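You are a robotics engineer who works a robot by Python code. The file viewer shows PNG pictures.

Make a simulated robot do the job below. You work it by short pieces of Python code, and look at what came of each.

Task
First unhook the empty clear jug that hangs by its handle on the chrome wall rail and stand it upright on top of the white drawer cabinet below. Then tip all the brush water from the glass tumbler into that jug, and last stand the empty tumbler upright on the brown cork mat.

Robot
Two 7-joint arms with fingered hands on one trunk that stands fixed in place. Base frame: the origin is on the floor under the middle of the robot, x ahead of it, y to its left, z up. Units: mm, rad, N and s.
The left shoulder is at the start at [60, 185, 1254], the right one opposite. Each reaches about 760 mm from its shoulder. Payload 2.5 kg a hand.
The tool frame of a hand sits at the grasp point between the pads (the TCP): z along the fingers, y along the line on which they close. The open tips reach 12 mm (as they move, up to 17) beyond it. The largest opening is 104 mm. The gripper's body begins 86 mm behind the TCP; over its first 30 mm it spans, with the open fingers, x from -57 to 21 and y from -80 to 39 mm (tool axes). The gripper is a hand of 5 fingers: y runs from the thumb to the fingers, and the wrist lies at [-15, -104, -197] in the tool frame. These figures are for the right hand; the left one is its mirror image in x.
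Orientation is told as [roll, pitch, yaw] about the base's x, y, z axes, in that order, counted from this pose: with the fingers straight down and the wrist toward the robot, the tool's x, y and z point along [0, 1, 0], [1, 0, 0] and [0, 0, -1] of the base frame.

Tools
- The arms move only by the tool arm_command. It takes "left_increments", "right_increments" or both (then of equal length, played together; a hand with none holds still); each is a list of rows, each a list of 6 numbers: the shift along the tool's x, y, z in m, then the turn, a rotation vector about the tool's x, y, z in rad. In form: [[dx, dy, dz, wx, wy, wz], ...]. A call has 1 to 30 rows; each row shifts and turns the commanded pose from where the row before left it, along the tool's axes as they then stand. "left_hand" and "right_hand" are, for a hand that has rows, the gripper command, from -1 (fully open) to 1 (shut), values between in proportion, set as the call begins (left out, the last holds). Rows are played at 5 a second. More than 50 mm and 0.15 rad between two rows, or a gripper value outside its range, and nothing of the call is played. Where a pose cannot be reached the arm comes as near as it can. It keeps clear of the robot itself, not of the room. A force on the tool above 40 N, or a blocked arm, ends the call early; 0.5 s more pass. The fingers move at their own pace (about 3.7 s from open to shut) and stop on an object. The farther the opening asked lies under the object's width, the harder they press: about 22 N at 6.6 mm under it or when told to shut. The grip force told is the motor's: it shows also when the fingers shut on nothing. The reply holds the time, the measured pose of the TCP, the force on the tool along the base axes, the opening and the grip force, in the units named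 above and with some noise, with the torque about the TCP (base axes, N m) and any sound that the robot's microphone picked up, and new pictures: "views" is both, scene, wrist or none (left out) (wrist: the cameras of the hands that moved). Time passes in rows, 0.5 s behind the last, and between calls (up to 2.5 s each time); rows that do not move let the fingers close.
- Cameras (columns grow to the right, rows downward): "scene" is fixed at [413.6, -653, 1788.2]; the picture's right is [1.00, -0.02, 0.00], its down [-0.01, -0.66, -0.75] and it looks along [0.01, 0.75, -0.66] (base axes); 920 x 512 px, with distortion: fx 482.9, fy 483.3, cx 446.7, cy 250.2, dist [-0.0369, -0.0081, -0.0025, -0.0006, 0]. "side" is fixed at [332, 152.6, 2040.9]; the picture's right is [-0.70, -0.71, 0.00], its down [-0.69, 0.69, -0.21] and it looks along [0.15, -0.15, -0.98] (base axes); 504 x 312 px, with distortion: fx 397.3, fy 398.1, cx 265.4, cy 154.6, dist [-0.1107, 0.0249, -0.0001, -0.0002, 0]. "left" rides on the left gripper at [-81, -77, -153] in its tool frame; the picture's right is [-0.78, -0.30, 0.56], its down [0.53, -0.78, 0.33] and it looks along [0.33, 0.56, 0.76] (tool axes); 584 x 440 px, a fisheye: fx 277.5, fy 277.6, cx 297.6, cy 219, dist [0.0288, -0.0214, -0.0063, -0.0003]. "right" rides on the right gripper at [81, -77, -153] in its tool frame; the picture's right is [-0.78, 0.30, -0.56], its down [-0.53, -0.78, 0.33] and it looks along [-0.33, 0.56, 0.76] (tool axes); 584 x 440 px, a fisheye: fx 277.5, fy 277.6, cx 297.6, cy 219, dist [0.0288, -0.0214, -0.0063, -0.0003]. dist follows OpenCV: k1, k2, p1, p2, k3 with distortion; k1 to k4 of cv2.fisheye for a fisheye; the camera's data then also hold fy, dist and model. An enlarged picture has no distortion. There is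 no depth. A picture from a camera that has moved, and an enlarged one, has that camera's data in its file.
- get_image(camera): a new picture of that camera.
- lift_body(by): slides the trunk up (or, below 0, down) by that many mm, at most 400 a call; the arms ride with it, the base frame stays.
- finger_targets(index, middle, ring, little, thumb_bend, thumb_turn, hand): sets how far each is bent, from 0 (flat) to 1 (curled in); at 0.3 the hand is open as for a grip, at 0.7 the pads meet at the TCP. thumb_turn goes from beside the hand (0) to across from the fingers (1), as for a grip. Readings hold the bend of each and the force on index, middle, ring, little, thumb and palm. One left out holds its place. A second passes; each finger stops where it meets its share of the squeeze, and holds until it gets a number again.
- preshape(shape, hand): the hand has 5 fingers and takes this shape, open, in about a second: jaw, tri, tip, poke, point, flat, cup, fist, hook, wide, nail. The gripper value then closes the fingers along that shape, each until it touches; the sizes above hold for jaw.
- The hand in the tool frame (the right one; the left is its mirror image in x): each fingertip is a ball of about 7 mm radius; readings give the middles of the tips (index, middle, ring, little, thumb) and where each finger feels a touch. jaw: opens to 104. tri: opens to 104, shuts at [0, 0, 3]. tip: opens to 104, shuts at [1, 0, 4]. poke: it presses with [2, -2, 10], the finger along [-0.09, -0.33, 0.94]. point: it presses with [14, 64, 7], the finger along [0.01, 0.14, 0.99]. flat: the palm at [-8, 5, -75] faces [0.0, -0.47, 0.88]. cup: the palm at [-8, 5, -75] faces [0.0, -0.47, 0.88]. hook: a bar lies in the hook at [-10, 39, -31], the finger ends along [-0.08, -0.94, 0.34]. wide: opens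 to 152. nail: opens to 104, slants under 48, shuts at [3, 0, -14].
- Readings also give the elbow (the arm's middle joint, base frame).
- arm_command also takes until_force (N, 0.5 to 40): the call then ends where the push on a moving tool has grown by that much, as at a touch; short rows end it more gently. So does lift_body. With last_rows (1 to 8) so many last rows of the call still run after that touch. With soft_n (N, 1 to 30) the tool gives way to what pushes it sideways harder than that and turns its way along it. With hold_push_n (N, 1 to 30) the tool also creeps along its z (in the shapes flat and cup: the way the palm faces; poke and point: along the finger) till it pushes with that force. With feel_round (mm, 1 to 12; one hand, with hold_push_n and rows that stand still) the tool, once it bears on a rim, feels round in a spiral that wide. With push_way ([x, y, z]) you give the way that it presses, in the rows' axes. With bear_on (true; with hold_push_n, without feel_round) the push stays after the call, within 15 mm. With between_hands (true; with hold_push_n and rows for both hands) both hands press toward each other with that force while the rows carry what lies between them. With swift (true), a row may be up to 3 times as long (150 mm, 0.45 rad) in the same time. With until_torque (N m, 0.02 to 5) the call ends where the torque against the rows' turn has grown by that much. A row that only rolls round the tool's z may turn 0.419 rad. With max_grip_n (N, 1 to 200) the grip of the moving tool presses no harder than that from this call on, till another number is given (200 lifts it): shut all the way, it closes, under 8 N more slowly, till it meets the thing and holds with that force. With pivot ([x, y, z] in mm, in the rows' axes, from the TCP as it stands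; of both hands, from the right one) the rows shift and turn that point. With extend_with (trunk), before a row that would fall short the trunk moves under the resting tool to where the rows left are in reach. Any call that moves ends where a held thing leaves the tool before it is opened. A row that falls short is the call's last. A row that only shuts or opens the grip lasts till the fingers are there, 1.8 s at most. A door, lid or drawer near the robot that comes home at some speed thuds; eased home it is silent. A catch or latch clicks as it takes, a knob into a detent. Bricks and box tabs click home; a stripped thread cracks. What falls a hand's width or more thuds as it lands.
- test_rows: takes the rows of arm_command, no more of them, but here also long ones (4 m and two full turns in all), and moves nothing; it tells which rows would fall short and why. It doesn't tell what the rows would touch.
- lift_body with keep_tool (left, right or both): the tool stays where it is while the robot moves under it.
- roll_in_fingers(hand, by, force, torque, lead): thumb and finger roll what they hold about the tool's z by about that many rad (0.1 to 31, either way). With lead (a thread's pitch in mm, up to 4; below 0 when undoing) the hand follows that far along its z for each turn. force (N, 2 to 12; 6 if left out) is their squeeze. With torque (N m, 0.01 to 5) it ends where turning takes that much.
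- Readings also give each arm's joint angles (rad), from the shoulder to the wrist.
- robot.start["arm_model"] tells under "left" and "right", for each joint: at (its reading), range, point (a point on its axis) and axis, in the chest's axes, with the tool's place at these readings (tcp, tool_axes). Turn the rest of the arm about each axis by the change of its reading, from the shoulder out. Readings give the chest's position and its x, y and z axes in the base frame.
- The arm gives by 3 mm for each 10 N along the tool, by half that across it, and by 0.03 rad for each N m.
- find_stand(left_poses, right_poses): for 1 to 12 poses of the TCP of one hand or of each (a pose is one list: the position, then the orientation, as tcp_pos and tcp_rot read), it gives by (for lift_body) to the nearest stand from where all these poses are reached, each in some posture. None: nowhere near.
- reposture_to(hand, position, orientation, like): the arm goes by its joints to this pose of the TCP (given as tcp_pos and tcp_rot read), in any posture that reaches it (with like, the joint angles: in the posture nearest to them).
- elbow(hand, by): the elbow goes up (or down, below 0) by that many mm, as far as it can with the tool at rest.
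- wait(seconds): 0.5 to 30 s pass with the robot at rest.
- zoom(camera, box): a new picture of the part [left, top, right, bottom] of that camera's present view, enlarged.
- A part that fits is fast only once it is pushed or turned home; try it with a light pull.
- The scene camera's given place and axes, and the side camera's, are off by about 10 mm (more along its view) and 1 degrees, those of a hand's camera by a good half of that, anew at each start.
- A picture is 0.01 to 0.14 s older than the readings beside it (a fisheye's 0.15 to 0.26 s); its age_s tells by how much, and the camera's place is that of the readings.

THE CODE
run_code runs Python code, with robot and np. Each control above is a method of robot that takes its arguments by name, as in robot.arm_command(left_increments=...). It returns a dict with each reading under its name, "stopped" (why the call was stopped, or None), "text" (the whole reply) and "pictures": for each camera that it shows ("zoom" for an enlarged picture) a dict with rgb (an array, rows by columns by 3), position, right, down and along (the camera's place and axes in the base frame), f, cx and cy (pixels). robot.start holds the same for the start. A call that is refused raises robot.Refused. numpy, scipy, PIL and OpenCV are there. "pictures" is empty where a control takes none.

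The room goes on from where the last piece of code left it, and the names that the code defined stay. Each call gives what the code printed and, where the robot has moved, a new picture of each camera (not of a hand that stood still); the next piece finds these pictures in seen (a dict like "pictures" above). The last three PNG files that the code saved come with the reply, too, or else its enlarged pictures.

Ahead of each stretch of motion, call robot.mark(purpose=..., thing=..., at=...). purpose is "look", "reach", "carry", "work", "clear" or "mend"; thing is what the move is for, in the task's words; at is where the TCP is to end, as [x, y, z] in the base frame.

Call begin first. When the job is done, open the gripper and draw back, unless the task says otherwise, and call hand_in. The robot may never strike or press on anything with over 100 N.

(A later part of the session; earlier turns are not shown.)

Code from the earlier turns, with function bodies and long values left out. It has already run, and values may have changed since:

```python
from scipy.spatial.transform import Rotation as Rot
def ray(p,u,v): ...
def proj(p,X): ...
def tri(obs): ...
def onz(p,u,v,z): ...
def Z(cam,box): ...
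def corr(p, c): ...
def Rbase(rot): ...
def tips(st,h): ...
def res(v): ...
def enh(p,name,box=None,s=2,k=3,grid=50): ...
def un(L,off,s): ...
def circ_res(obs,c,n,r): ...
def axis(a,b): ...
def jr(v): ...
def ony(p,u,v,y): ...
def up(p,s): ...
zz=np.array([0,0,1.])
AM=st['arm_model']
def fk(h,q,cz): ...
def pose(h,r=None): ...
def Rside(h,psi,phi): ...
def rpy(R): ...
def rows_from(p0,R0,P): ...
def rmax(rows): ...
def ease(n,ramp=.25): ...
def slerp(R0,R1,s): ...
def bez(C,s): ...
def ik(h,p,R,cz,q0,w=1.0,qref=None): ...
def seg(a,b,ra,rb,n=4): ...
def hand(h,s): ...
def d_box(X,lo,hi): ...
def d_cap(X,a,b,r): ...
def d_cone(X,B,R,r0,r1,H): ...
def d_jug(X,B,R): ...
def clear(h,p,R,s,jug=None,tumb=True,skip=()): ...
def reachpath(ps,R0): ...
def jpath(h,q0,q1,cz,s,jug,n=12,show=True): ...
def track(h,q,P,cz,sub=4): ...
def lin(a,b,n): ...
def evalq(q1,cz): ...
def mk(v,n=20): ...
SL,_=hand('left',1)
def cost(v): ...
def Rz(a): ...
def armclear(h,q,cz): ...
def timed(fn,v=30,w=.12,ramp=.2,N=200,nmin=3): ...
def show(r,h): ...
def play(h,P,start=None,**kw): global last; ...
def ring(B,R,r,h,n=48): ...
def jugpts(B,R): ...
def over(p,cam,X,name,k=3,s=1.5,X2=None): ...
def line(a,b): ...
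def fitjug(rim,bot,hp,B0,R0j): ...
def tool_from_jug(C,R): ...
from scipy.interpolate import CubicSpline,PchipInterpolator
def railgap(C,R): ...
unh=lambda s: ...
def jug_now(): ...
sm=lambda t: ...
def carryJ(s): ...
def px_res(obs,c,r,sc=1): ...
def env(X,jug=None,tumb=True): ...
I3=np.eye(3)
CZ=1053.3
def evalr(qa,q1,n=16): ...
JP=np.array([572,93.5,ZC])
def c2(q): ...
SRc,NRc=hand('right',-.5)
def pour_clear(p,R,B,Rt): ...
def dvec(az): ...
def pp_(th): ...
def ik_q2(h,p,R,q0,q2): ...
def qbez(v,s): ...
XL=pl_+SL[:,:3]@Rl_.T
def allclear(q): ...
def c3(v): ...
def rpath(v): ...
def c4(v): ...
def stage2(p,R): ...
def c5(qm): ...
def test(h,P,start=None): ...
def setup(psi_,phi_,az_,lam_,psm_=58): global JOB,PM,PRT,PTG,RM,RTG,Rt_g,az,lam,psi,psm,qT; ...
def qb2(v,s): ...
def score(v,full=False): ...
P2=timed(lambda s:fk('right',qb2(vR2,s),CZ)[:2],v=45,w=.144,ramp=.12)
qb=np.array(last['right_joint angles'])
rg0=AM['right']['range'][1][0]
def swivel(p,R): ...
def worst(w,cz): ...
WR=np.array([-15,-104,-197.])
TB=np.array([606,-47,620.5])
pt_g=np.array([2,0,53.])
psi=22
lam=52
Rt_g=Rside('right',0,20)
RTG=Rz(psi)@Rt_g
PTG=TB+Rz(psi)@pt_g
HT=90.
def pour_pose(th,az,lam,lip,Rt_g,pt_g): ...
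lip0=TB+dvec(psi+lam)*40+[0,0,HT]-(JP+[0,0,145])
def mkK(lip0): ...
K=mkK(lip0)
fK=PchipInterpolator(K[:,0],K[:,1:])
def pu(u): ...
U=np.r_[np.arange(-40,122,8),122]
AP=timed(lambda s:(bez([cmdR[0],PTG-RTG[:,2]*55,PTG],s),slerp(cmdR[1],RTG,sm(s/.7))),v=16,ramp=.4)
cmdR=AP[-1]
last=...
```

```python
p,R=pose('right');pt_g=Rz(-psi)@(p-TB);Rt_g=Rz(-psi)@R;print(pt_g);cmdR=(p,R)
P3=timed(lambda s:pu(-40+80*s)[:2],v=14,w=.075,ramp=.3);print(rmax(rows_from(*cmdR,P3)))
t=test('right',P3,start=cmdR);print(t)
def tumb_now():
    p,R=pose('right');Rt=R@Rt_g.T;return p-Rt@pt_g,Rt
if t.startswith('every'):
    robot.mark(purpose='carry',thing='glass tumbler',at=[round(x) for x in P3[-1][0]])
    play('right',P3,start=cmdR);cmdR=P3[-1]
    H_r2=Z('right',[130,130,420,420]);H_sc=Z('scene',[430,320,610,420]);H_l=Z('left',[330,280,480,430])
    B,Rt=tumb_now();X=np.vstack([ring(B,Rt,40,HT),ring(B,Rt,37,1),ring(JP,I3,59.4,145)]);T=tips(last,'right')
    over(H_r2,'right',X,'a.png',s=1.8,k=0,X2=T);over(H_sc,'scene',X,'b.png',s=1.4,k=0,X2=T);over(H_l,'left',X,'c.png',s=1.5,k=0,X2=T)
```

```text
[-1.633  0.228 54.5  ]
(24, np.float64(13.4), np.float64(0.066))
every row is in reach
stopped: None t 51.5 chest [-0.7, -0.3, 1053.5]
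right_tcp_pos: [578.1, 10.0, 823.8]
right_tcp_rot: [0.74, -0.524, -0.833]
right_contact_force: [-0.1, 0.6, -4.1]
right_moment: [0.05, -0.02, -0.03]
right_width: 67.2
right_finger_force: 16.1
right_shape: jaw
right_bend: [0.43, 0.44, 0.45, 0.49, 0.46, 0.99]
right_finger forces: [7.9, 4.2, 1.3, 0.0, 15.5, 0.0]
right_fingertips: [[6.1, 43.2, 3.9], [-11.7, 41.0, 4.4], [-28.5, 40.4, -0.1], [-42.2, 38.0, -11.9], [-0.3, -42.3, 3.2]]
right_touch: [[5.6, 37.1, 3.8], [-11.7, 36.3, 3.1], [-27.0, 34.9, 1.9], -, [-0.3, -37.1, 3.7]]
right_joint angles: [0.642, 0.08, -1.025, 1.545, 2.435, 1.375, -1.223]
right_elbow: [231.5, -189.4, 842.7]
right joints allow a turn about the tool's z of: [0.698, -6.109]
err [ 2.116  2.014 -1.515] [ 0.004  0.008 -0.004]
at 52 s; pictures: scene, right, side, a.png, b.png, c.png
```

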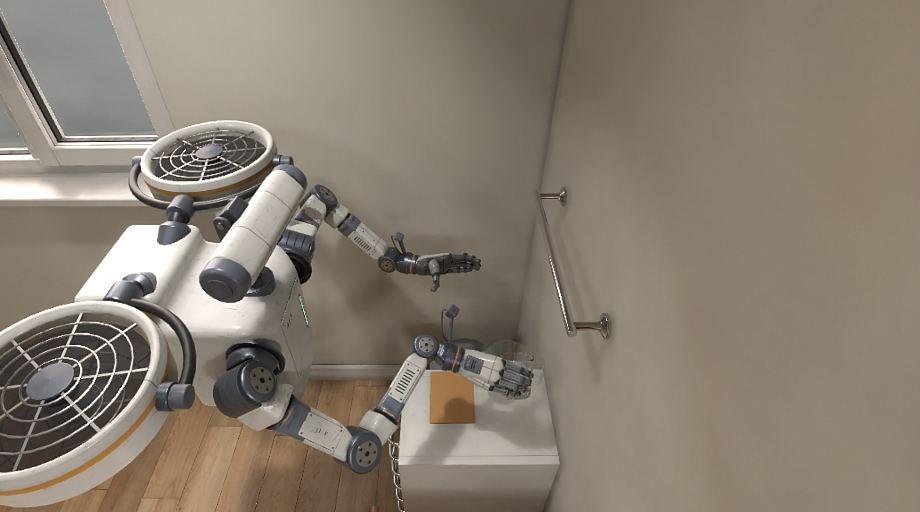

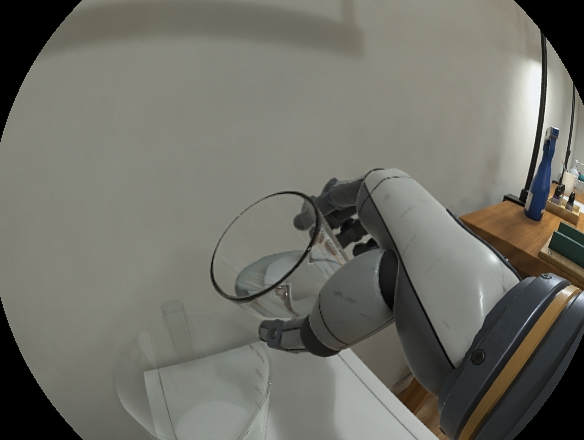

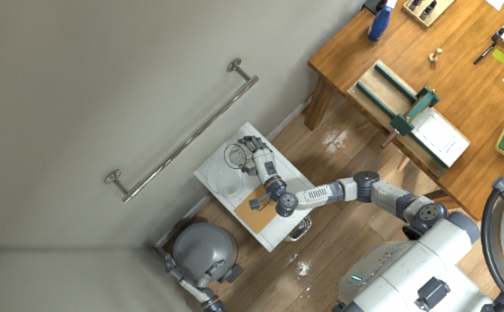

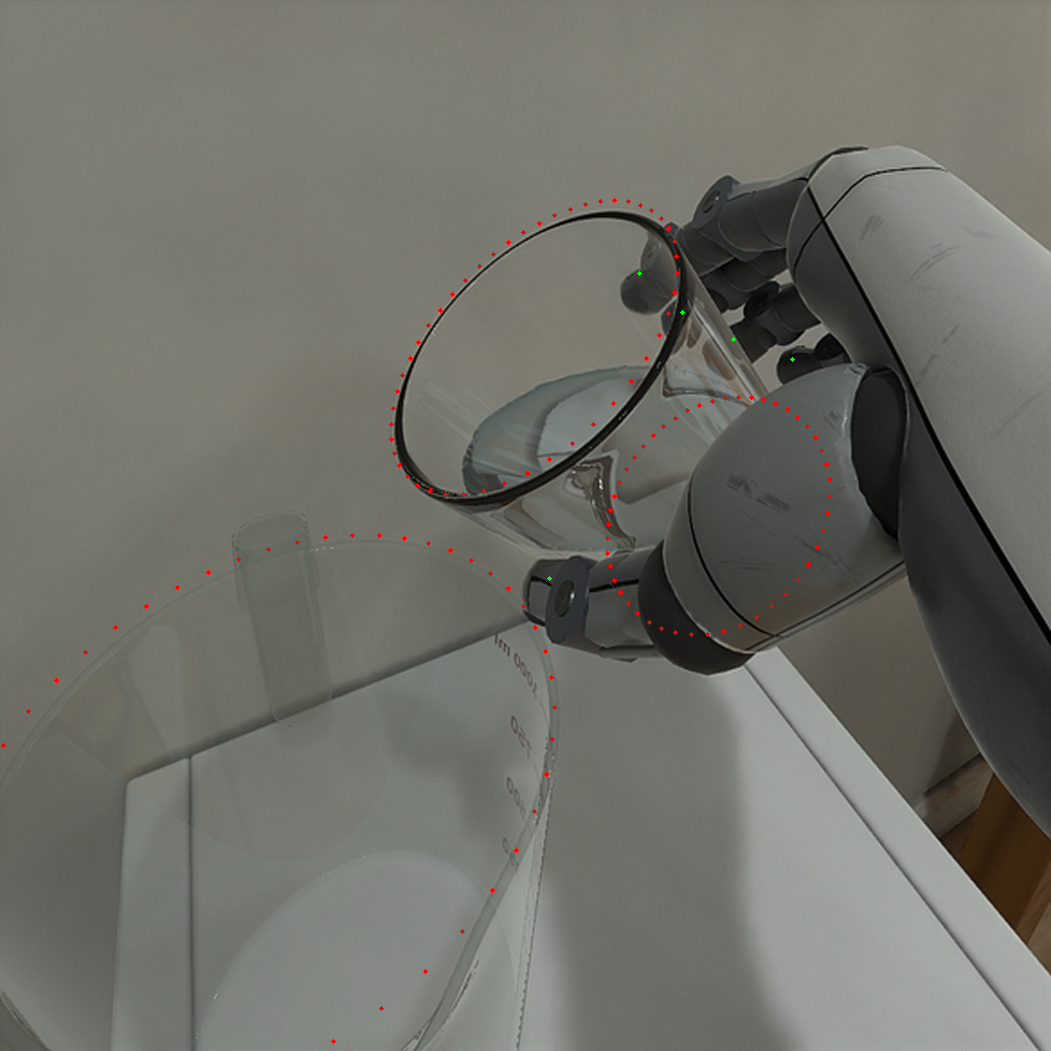

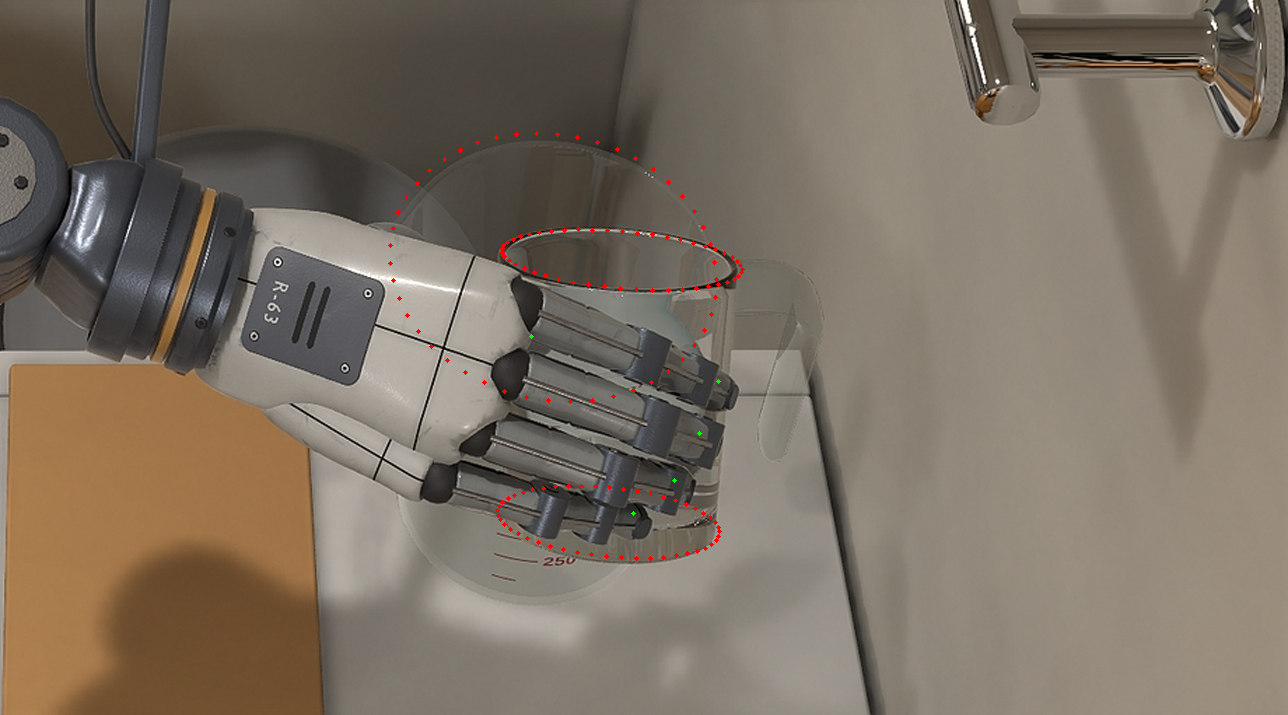

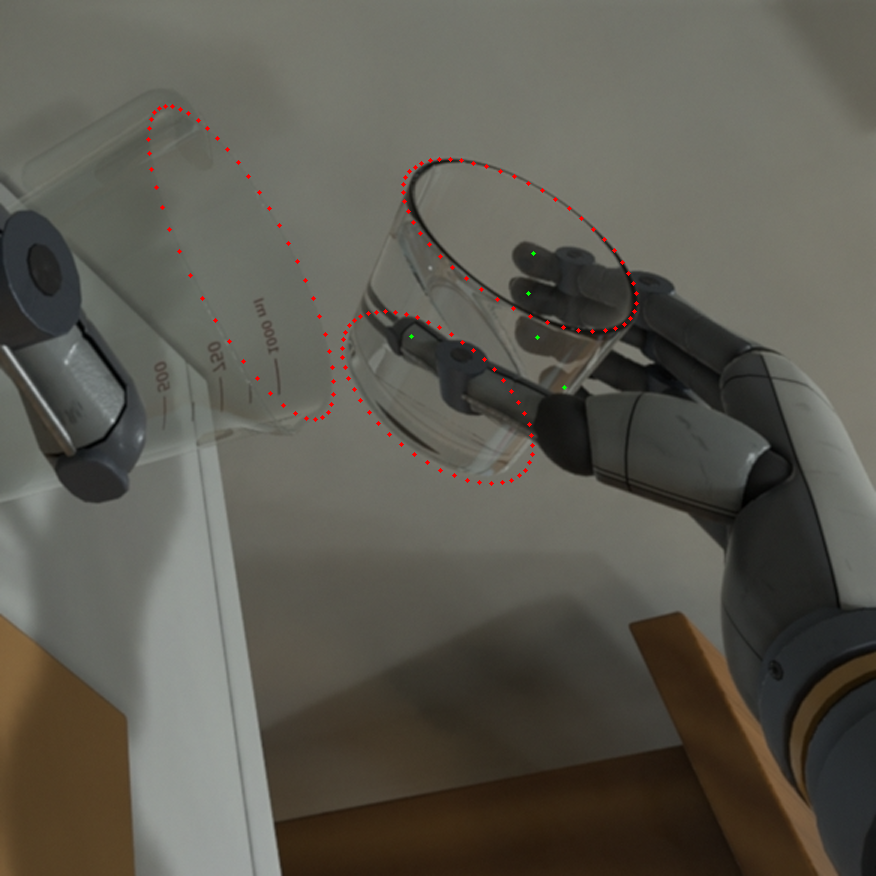

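```python
du=np.r_[1.2,2.2,2.8,2.8,2.6,[2.3]*16,2.8,3.4,4,4.5,4.8,4.8,4.3,3.2,1.8];UU=40+np.cumsum(du)*82/du.sum();print(len(UU),UU.round())
def pu2(u):
    p,R,B,Rt=pu(u);o=np.array([-2,3,0])*sm((u-40)/12);return p+o,R,B+o,Rt
P4=[pu2(u)[:2] for u in UU];print(min(min(pour_clear(*pu2(u))[:2]) for u in UU),rmax(rows_from(*cmdR,P4)))
t=test('right',P4,start=cmdR);print(t)
if t.startswith('every'):
    robot.mark(purpose='work',thing='brush water from the glass tumbler into the jug',at=[round(x) for x in P4[-1][0]])
    play('right',P4,start=cmdR);cmdR=P4[-1]
    last=robot.wait(seconds=1.5);show(last,'right')
    H_r3=Z('right',[100,130,410,440]);H_sc=Z('scene',[410,300,630,470]);H_l=Z('left',[270,260,450,440])
```

```text
30 [ 41.  43.  46.  49.  52.  54.  56.  58.  61.  63.  65.  68.  70.  72.  75.  77.  79.  82.  84.  86.  88.  91.  95.  99. 103. 108. 113. 117. 120.
 122.]
15.020664319467414 (30, np.float64(5.6), np.float64(0.084))
every row is in reach
stopped: None t 58.5 chest [-0.8, -0.3, 1054.1]
right_tcp_pos: [575.6, 83.6, 834.0]
right_tcp_rot: [-1.136, -0.728, 0.871]
right_contact_force: [0.5, -0.2, -2.2]
right_moment: [0.02, 0.02, 0.02]
right_width: 66.9
right_finger_force: 16.4
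right_shape: jaw
right_bend: [0.43, 0.44, 0.46, 0.49, 0.46, 0.99]
right_finger forces: [8.5, 4.7, 1.9, 0.0, 16.6, 0.0]
right_fingertips: [[5.5, 42.6, 3.4], [-11.7, 41.0, 4.4], [-26.9, 38.7, -0.3], [-42.2, 38.0, -11.9], [0.6, -41.8, 2.3]]
right_touch: [[5.9, 37.2, 4.3], [-10.1, 35.4, 3.7], [-25.8, 35.0, 2.4], -, [1.2, -36.9, 3.0]]
right_joint angles: [0.916, -0.023, -1.553, 1.257, 2.302, 1.311, -2.114]
right_elbow: [270.8, -161.6, 887.3]
right joints allow a turn about the tool's z of: [0.524, -0.698]
err [ 2.637  2.637 -0.434] [ 0.002  0.003 -0.001]
stopped: None t 60.0 chest [-0.8, -0.3, 1054.1]
right_tcp_pos: [576.0, 83.3, 833.5]
right_tcp_rot: [-1.135, -0.728, 0.87]
right_contact_force: [-0.6, 0.1, -3.0]
right_mean force: [-0.15, -0.2, -2.71]
right_moment: [0.07, 0.0, 0.02]
right_width: 66.9
right_finger_force: 16.1
right_shape: jaw
right_bend: [0.43, 0.44, 0.46, 0.49, 0.46, 0.99]
right_finger forces: [8.3, 4.8, 1.9, 0.0, 16.5, 0.0]
right_fingertips: [[5.5, 42.6, 3.4], [-11.7, 41.0, 4.4], [-26.9, 38.7, -0.3], [-42.2, 38.0, -11.9], [0.6, -41.8, 2.3]]
right_touch: [[6.4, 37.0, 3.5], [-9.7, 35.5, 3.9], [-25.9, 34.8, 2.3], -, [1.3, -37.3, 3.7]]
right_joint angles: [0.915, -0.023, -1.553, 1.255, 2.302, 1.309, -2.112]
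right_elbow: [270.8, -161.6, 887.3]
at 60 s; pictures: scene, right, side, 148_zoom.png, 149_zoom.png, 150_zoom.png
```

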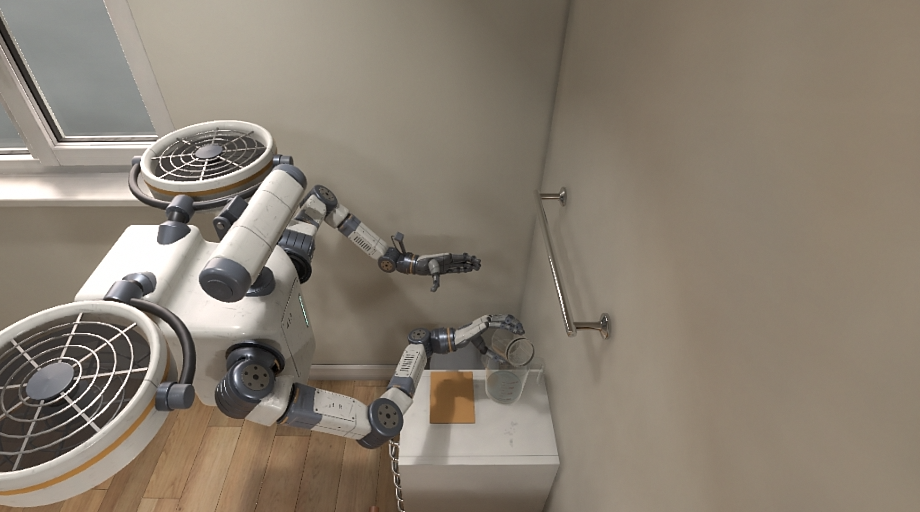

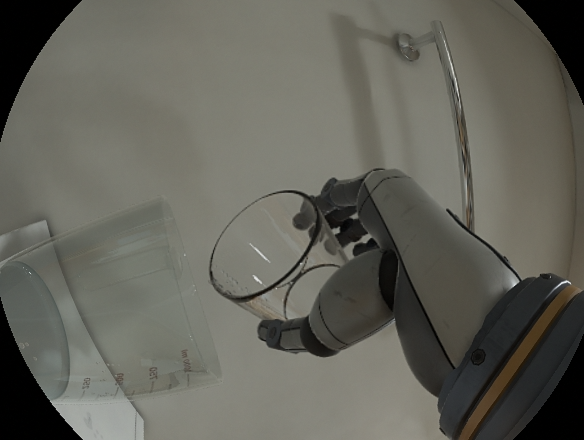

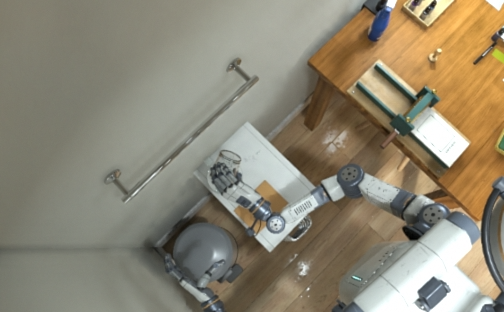

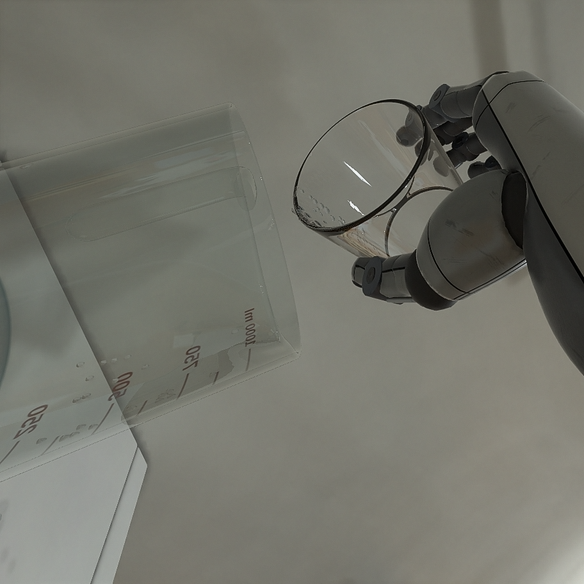

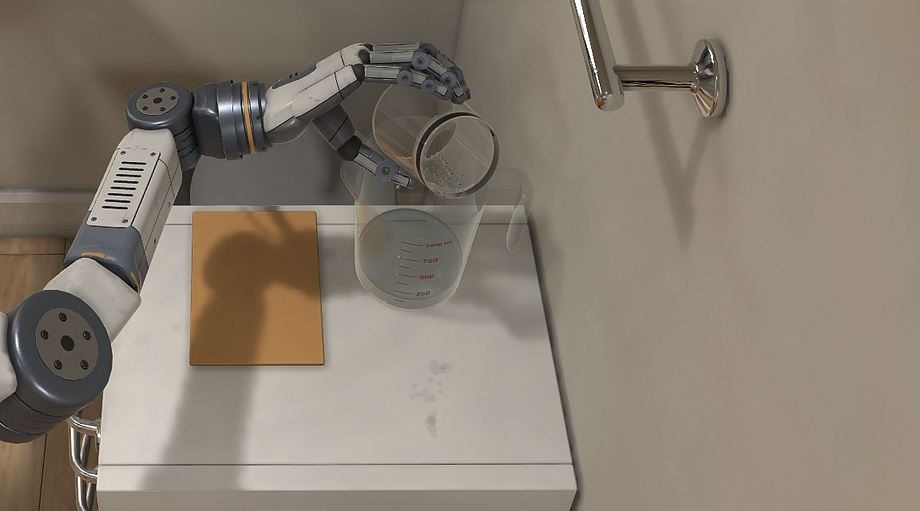

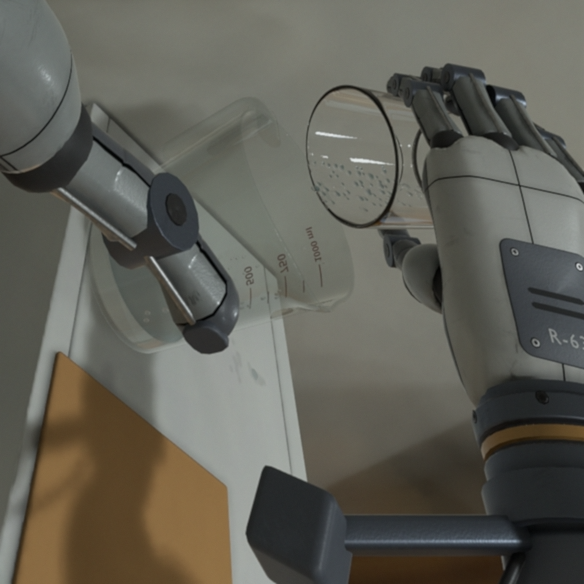

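```python
S_sc=Z('scene',[468,400,558,450]);S_r=Z('right',[0,250,190,440]);S_l=Z('left',[325,365,385,425])
```

```text
at 60 s; pictures: 152_zoom.png, 153_zoom.png, 154_zoom.png
```

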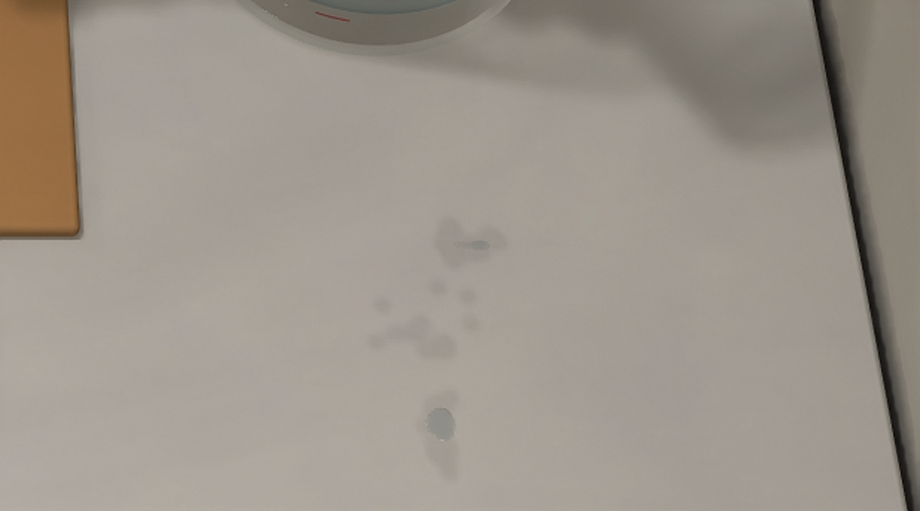

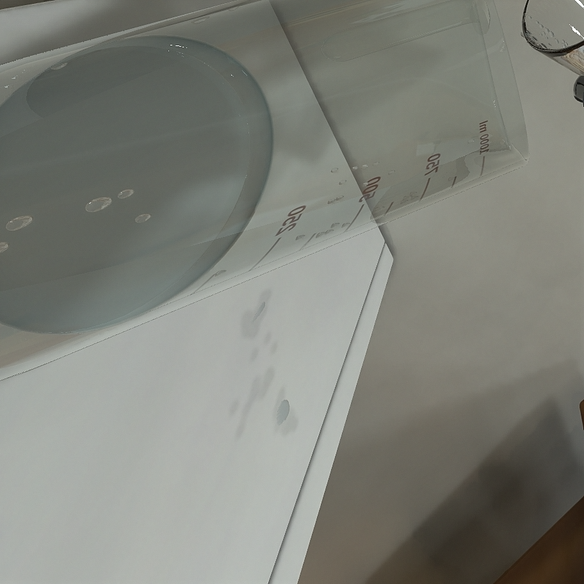

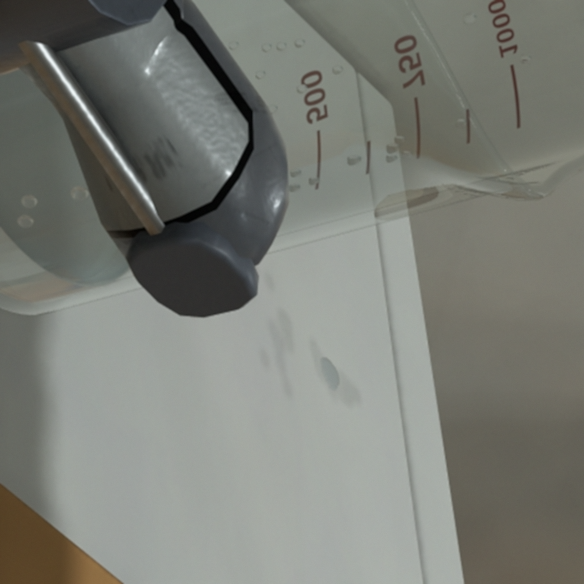

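```python
MAT=np.array([430,70,626.]);psm=42
def kf(u):
    k=fK(u);return [k[0],k[1],*pu2(u)[0]]
pm=MAT+Rz(psm)@pt_g
K2=np.array([kf(122),kf(104),kf(85),[62,97,562,24,834],[38,95,520,26,828],[16,94,468,48,800],[3,psm+lam,437,66,750],[0,psm+lam,pm[0]-2.5,pm[1]-2.5,pm[2]+13]],float)
f2=PchipInterpolator([0,.12,.25,.42,.58,.73,.87,1],K2)
def back(s):
    k=f2(s);Rt=Rot.from_rotvec(np.cross(zz,dvec(k[1]))*np.radians(k[0])).as_matrix()@Rz(k[1]-lam);return k[2:],Rt@Rt_g,k[2:]-Rt@pt_g,Rt
for s in np.linspace(0,1,21):
    p,R,B,Rt=back(s);w=p+R@WR;c=pour_clear(p,R,B,Rt);X=p+SRc[:,:3]@R.T
    print(p.round(),w.round(),'crank',worst(w,CZ),'glass/hand',round(c[0]),round(c[1]),c[2],clear('right',p,R,-.5,None,False)[0],'left',round((np.linalg.norm(X[:,None]-XL[None],axis=2)-SRc[:,3:4]-SL[None,:,3]).min()))
P5=timed(lambda s:back(s)[:2],v=22,w=.125,ramp=.2);print(rmax(rows_from(*cmdR,P5)),test('right',P5,start=cmdR))
Q=track('right',np.array(last['right_joint angles']),P5,CZ);print(Q[::4].round(2),Q[-1],armclear('right',Q[-1],CZ))
```

```text
[573.  81. 834.] [350.  83. 837.] crank 96 glass/hand 15 26 thumb ('wall', (86.8, 'index')) left 102
[575.  72. 834.] [352.  77. 845.] crank 90 glass/hand 16 23 thumb ('wall', (83.4, 'middle')) left 95
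[577.  64. 834.] [354.  71. 852.] crank 83 glass/hand 18 20 thumb ('wall', (80.4, 'middle')) left 92
[578.  56. 834.] [356.  65. 860.] crank 77 glass/hand 22 18 thumb ('wall', (78.5, 'middle')) left 91
[578.  48. 834.] [358.  59. 868.] crank 71 glass/hand 26 18 thumb ('wall', (77.0, 'index')) left 95
[578.  41. 835.] [359.  52. 875.] crank 65 glass/hand 29 18 thumb ('wall', (75.9, 'index')) left 103
[576.  34. 835.] [358.  45. 880.] crank 57 glass/hand 28 18 thumb ('wall', (77.2, 'index')) left 114
[571.  28. 834.] [354.  36. 885.] crank 48 glass/hand 28 19 thumb ('wall', (81.7, 'index')) left 126
[565.  24. 834.] [348.  29. 889.] crank 40 glass/hand 27 21 thumb ('wall', (88.0, 'index')) left 139
[557.  24. 834.] [341.  25. 892.] crank 34 glass/hand 24 23 thumb ('wall', (95.8, 'index')) left 152
[544.  25. 832.] [329.  20. 893.] crank 28 glass/hand 20 25 thumb ('wall', (108.1, 'index')) left 165
[529.  25. 830.] [315.  15. 893.] crank 20 glass/hand 17 30 thumb ('wall', (123.0, 'index')) left 180
[514.  27. 826.] [300.  10. 890.] crank 14 glass/hand 15 37 thumb ('wall', (138.5, 'index')) left 194
[495.  34. 818.] [283.  10. 882.] crank 12 glass/hand 13 40 thumb ('wall', (156.7, 'index')) left 204
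[477.  43. 807.] [265.  12. 869.] crank 12 glass/hand 15 48 thumb ('mat', (155.5, 'thumb')) left 198
[463.  51. 795.] [251.  14. 854.] crank 14 glass/hand 18 42 middle ('mat', (138.8, 'little')) left 186
[450.  59. 778.] [238.  17. 835.] crank 18 glass/hand 20 37 index ('mat', (116.0, 'little')) left 178
[440.  65. 758.] [229.  18. 813.] crank 24 glass/hand 25 39 index ('mat', (92.3, 'little')) left 176
[433.  66. 738.] [222.  17. 792.] crank 28 glass/hand 30 46 index ('mat', (70.3, 'little')) left 182
[429.  66. 716.] [218.  16. 770.] crank 34 glass/hand 35 52 index ('mat', (47.5, 'little')) left 192
[426.  67. 694.] [215.  16. 746.] crank 43 glass/hand 45 56 index ('mat', (24.1, 'little')) left 205
(28, np.float64(19.6), np.float64(0.116)) every row is in reach
[[ 0.91 -0.01 -1.55  1.28  2.3   1.32 -2.11]
 [ 0.87  0.05 -1.43  1.38  2.36  1.33 -1.94]
 [ 0.79  0.11 -1.26  1.52  2.43  1.35 -1.69]
 [ 0.65  0.17 -1.13  1.72  2.46  1.38 -1.43]
 [ 0.46  0.2  -1.08  1.89  2.42  1.37 -1.13]
 [ 0.27  0.2  -1.12  1.89  2.28  1.28 -0.76]
 [ 0.16  0.2  -1.17  1.7   2.11  1.13 -0.37]] [ 0.156  0.193 -1.188  1.599  2.049  1.1   -0.255] ('cab', 90)
at 60 s; pictures: scene, side
```

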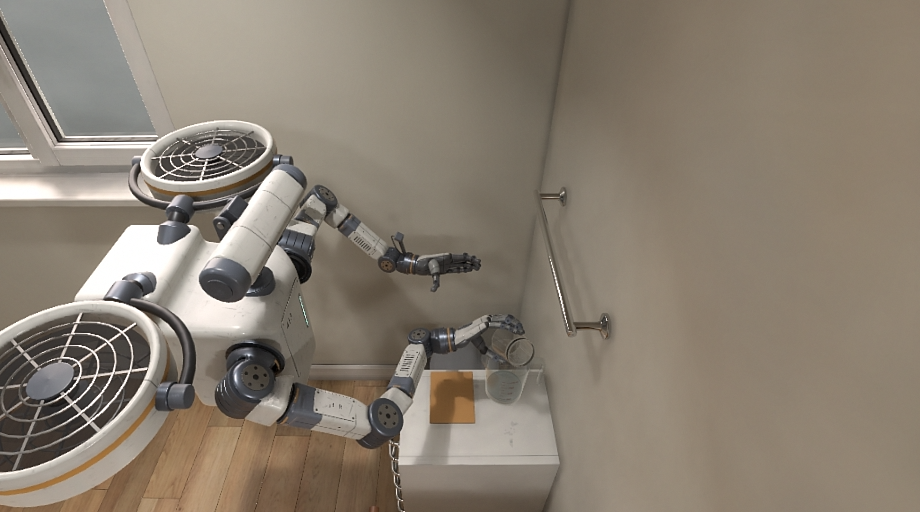

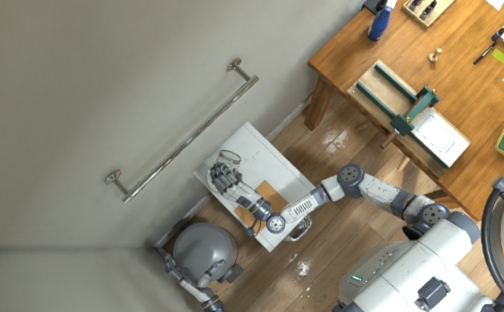

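```python
psm=38;pm=MAT+Rz(psm)@pt_g
K2=np.array([kf(122),kf(104),kf(85),[62,95,560,26,838],[38,89,516,28,837],[16,87,464,48,810],[3,psm+lam-1,434,65,757],[0,psm+lam,pm[0]-2.5,pm[1]-2.5,pm[2]+12]],float)
f2=PchipInterpolator([0,.12,.25,.42,.58,.73,.87,1],K2)
ch=[(worst(back(s)[0]+back(s)[1]@WR,CZ),min(pour_clear(*back(s))[:2])) for s in np.linspace(0,1,41)];print(np.min(ch,0),np.min(ch[10:],0))
P5=timed(lambda s:back(s)[:2],v=22,w=.125,ramp=.2);t=test('right',P5,start=cmdR);print(len(P5),t)
if t.startswith('every') and np.min(ch,0)[0]>25 and np.min(ch,0)[1]>12:
    robot.mark(purpose='carry',thing='empty tumbler',at=[round(x) for x in pm])
    play('right',P5,start=cmdR);cmdR=P5[-1]
    if last['stopped'] is None:
        P6=[(cmdR[0]-[0,0,z],cmdR[1]) for z in np.r_[2.5,5,np.arange(6.5,20,1.3)]]
        play('right',P6,start=cmdR,until_force=3.5);print(tumb_now())
    M_sc=Z('scene',[385,345,547,435]);M_l=Z('left',[240,310,370,440]);M_r=Z('right',[130,130,420,420])
```

```text
[35.    15.021] [35.    18.017]
28 every row is in reach
stopped: None t 65.8 chest [-0.9, -0.3, 1053.1]
right_tcp_pos: [427.3, 66.8, 691.1]
right_tcp_rot: [1.223, -0.001, -0.907]
right_contact_force: [0.1, -0.2, -3.4]
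right_moment: [0.01, 0.03, 0.0]
right_width: 67.3
right_finger_force: 16.1
right_shape: jaw
right_bend: [0.43, 0.43, 0.45, 0.49, 0.46, 0.99]
right_finger forces: [9.1, 4.7, 2.1, 0.0, 15.6, 0.0]
right_fingertips: [[5.5, 42.6, 3.4], [-10.7, 41.8, 3.9], [-27.1, 40.4, -0.2], [-42.2, 38.0, -11.9], [0.6, -41.8, 2.3]]
right_touch: [[6.4, 37.4, 4.6], [-11.5, 37.4, 4.6], [-26.6, 35.0, 1.8], -, [0.9, -36.9, 2.8]]
right_joint angles: [0.18, 0.143, -1.222, 1.543, 2.044, 1.196, -0.216]
right_elbow: [117.4, -205.1, 789.1]
right joints allow a turn about the tool's z of: [1.047, -6.283]
err [ 1.228  0.126 -1.4  ] [ 0.002  0.001 -0.002]
stopped: stopped in row 12 (right hand): the force on the tool changed by as much as was asked; the commanded pose now lies on the row's line, as far along as the tool got t 68.7 chest [-0.9, -0.3, 1053.1]
right_tcp_pos: [427.9, 66.6, 678.5]
right_tcp_rot: [1.221, -0.003, -0.907]
right_contact_force: [-0.6, 0.4, -0.8]
right_moment: [-0.05, 0.01, 0.01]
right_width: 67.0
right_finger_force: 16.2
right_shape: jaw
right_bend: [0.43, 0.43, 0.45, 0.49, 0.46, 0.99]
right_finger forces: [9.4, 4.9, 2.9, 0.0, 16.4, 0.1]
right_fingertips: [[5.5, 42.6, 3.4], [-10.7, 41.8, 3.9], [-27.1, 40.4, -0.2], [-42.2, 38.0, -11.9], [1.4, -41.0, 2.7]]
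right_touch: [[7.1, 37.8, 3.8], [-9.8, 37.5, 3.5], [-26.1, 35.3, 2.2], -, [1.5, -36.0, 3.3]]
right_joint angles: [0.178, 0.131, -1.223, 1.482, 2.023, 1.176, -0.171]
right_elbow: [113.8, -204.4, 789.3]
right joints allow a turn about the tool's z of: [1.047, -6.283]
stopped in row 12 (right hand): the force on the tool changed by as much as was asked; the commanded pose now lies on the row's line, as far along as the tool got
err [ 1.828 -0.074  5.5  ] [-0.001  0.002 -0.002]
(array([429.244,  67.355, 623.997]), array([[ 0.789, -0.614,  0.002],
       [ 0.614,  0.789,  0.001],
       [-0.002, -0.   ,  1.   ]]))
at 69 s; pictures: scene, right, side, 160_zoom.png, 161_zoom.png, 162_zoom.png
```

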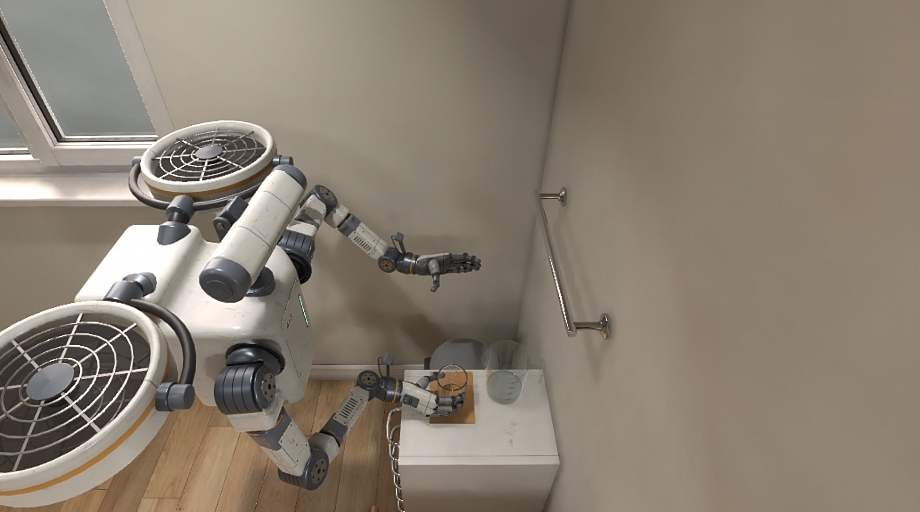

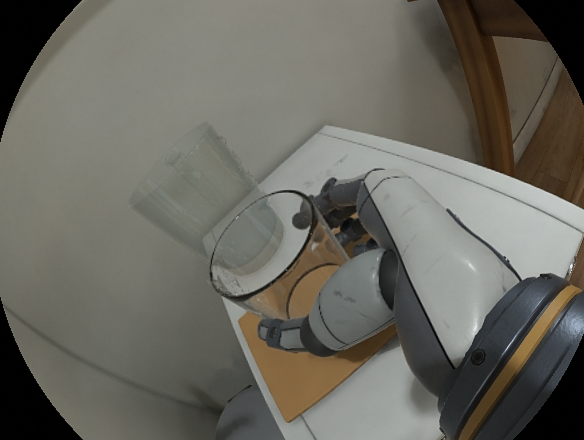

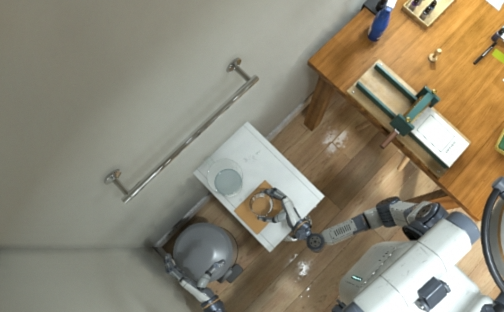

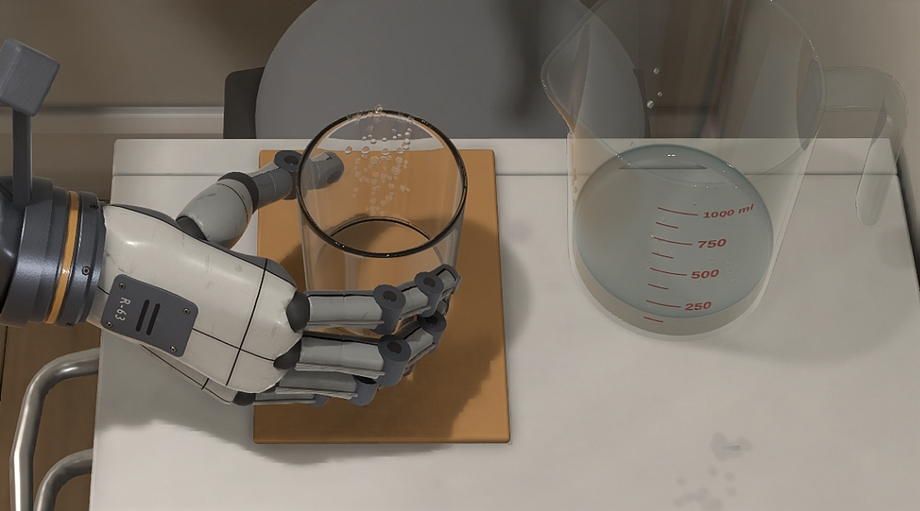

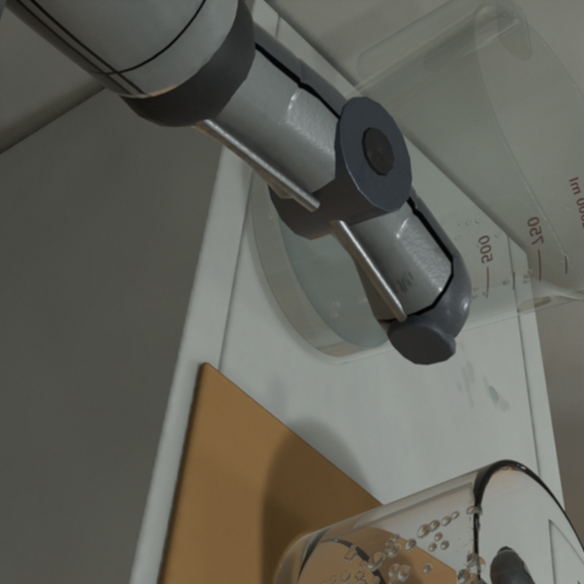

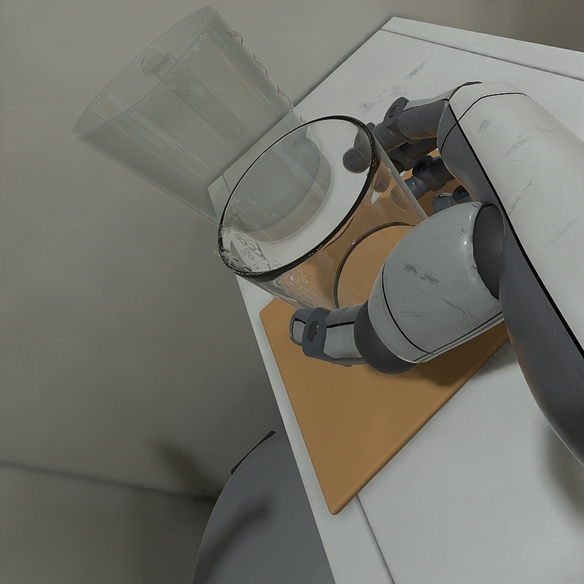

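```python
p,R=pose('right');TN=tumb_now()[0];pe=p-R[:,2]*125+[-10,8,15]
P7=timed(lambda s:(bez([p,p-R[:,2]*70+[0,0,4],pe],s),R),v=22,ramp=.4)
Q=track('right',np.array(last['right_joint angles']),P7,CZ);ac=min(armclear('right',q,CZ)[::-1] for q in Q);print(Q[-1],fk('right',Q[-1],CZ)[2][3],ac)
print([clear('right',a,b,0,(JP,I3),TN)[0] for a,b in P7]);t=test('right',P7);print(t)
if t.startswith('every') and ac[0]>40:
    robot.mark(purpose='clear',thing='empty tumbler',at=[round(x) for x in pe])
    last=robot.arm_command(right_increments=[[0]*6],right_hand=-1);show(last,'right')
    if last['right_width']>98:play('right',P7)
    N_sc=Z('scene',[370,330,604,460]);N_si=Z('side',[170,115,380,245]);N_r=Z('right',[110,120,370,380])
```

```text
[-0.065  0.452 -1.307  2.052  1.909  1.365 -0.307] [  49.278 -285.696  802.247] (68, 'bench')
[('tumb', (5.4, 'index')), ('tumb', (9.7, 'index')), ('tumb', (16.9, 'index')), ('tumb', (26.2, 'index')), ('tumb', (38.2, 'index')), ('tumb', (52.7, 'index')), ('cab', (66.1, 'little')), ('cab', (72.0, 'little')), ('cab', (74.1, 'little'))]
every row is in reach
stopped: None t 69.8 chest [-1.0, -0.3, 1053.1]
right_tcp_pos: [427.9, 66.6, 678.6]
right_tcp_rot: [1.223, -0.001, -0.907]
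right_contact_force: [0.3, -0.5, -0.3]
right_mean force: [0.15, 0.14, -0.32]
right_moment: [0.04, 0.01, 0.02]
right_width: 101.5
right_finger_force: 0.0
right_shape: jaw
right_bend: [0.31, 0.3, 0.3, 0.31, 0.3, 0.97]
right_finger forces: [0.1, 0.0, 0.0, 0.0, 0.0, 0.0]
right_fingertips: [[6.0, 57.7, 3.2], [-11.5, 59.0, 3.8], [-27.4, 59.5, 0.3], [-42.9, 56.4, -18.9], [-0.3, -59.8, 1.9]]
right_joint angles: [0.178, 0.131, -1.225, 1.482, 2.019, 1.176, -0.166]
right_elbow: [113.8, -204.4, 789.3]
right joints allow a turn about the tool's z of: [1.047, -6.283]
stopped: None t 71.9 chest [0.2, 1.2, 1053.2]
right_tcp_pos: [325.3, 3.0, 736.5]
right_tcp_rot: [1.219, -0.002, -0.908]
right_contact_force: [-1.0, 0.3, 0.0]
right_moment: [0.05, 0.02, 0.0]
right_width: 101.5
right_finger_force: 0.0
right_shape: jaw
right_bend: [0.31, 0.3, 0.3, 0.31, 0.3, 0.97]
right_finger forces: [0.1, 0.0, 0.0, 0.1, 0.0, 0.0]
right_fingertips: [[6.0, 57.7, 3.2], [-11.5, 59.0, 3.8], [-26.9, 59.8, 0.6], [-42.4, 56.8, -19.0], [-0.3, -59.8, 1.9]]
right_joint angles: [-0.072, 0.449, -1.3, 2.053, 1.909, 1.36, -0.311]
right_elbow: [47.0, -284.3, 802.9]
right joints allow a turn about the tool's z of: [0.0, -5.585]
err [-0.026  0.649  0.162] [-0.     0.002 -0.001]
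at 72 s; pictures: scene, right, side, 167_zoom.png, 168_zoom.png, 169_zoom.png
```

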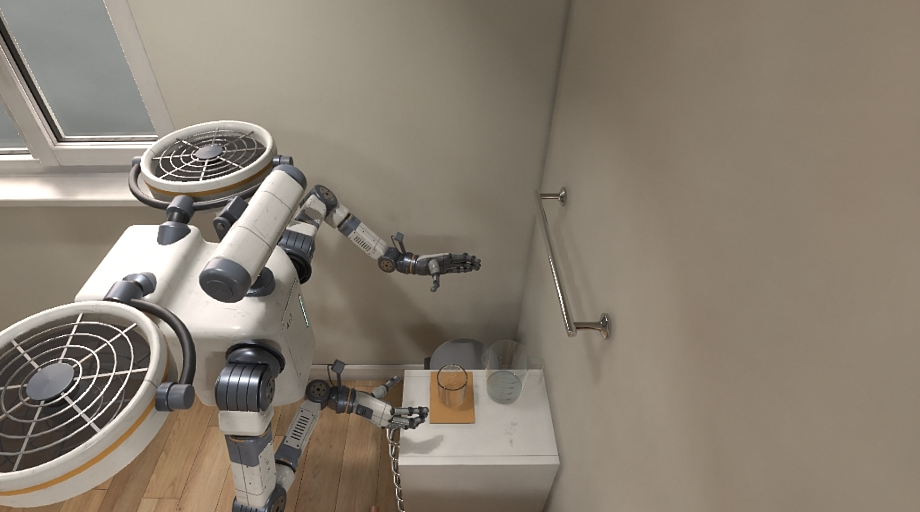

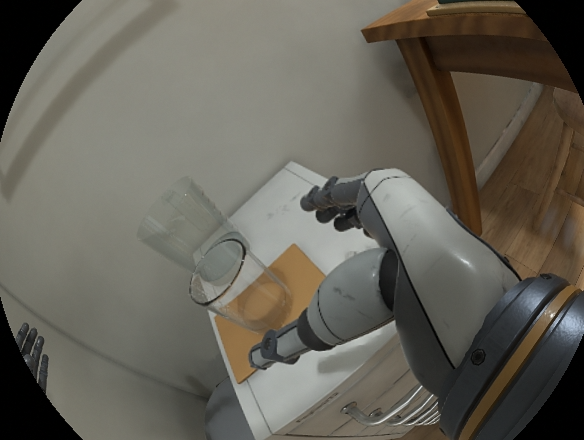

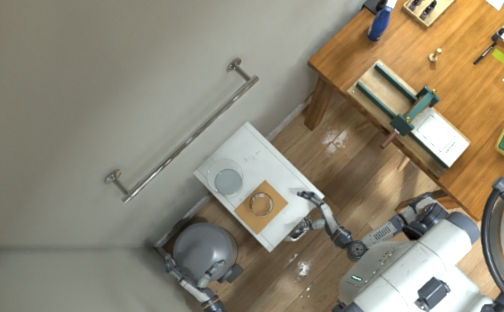

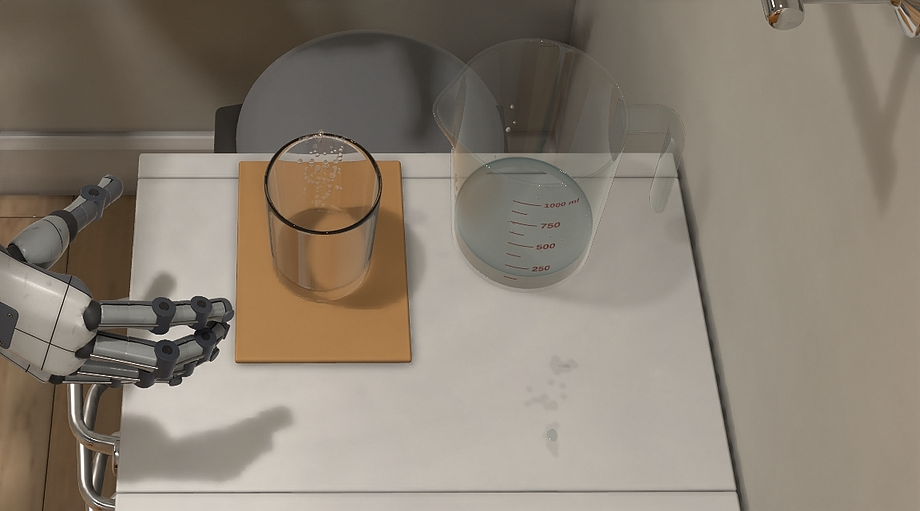

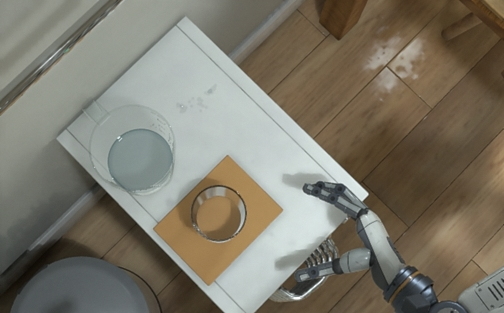

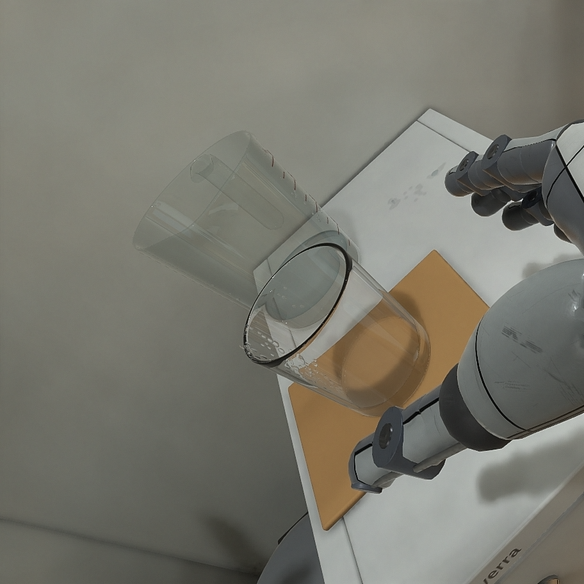

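Request:
hand_in()

```text
Handed in.
```

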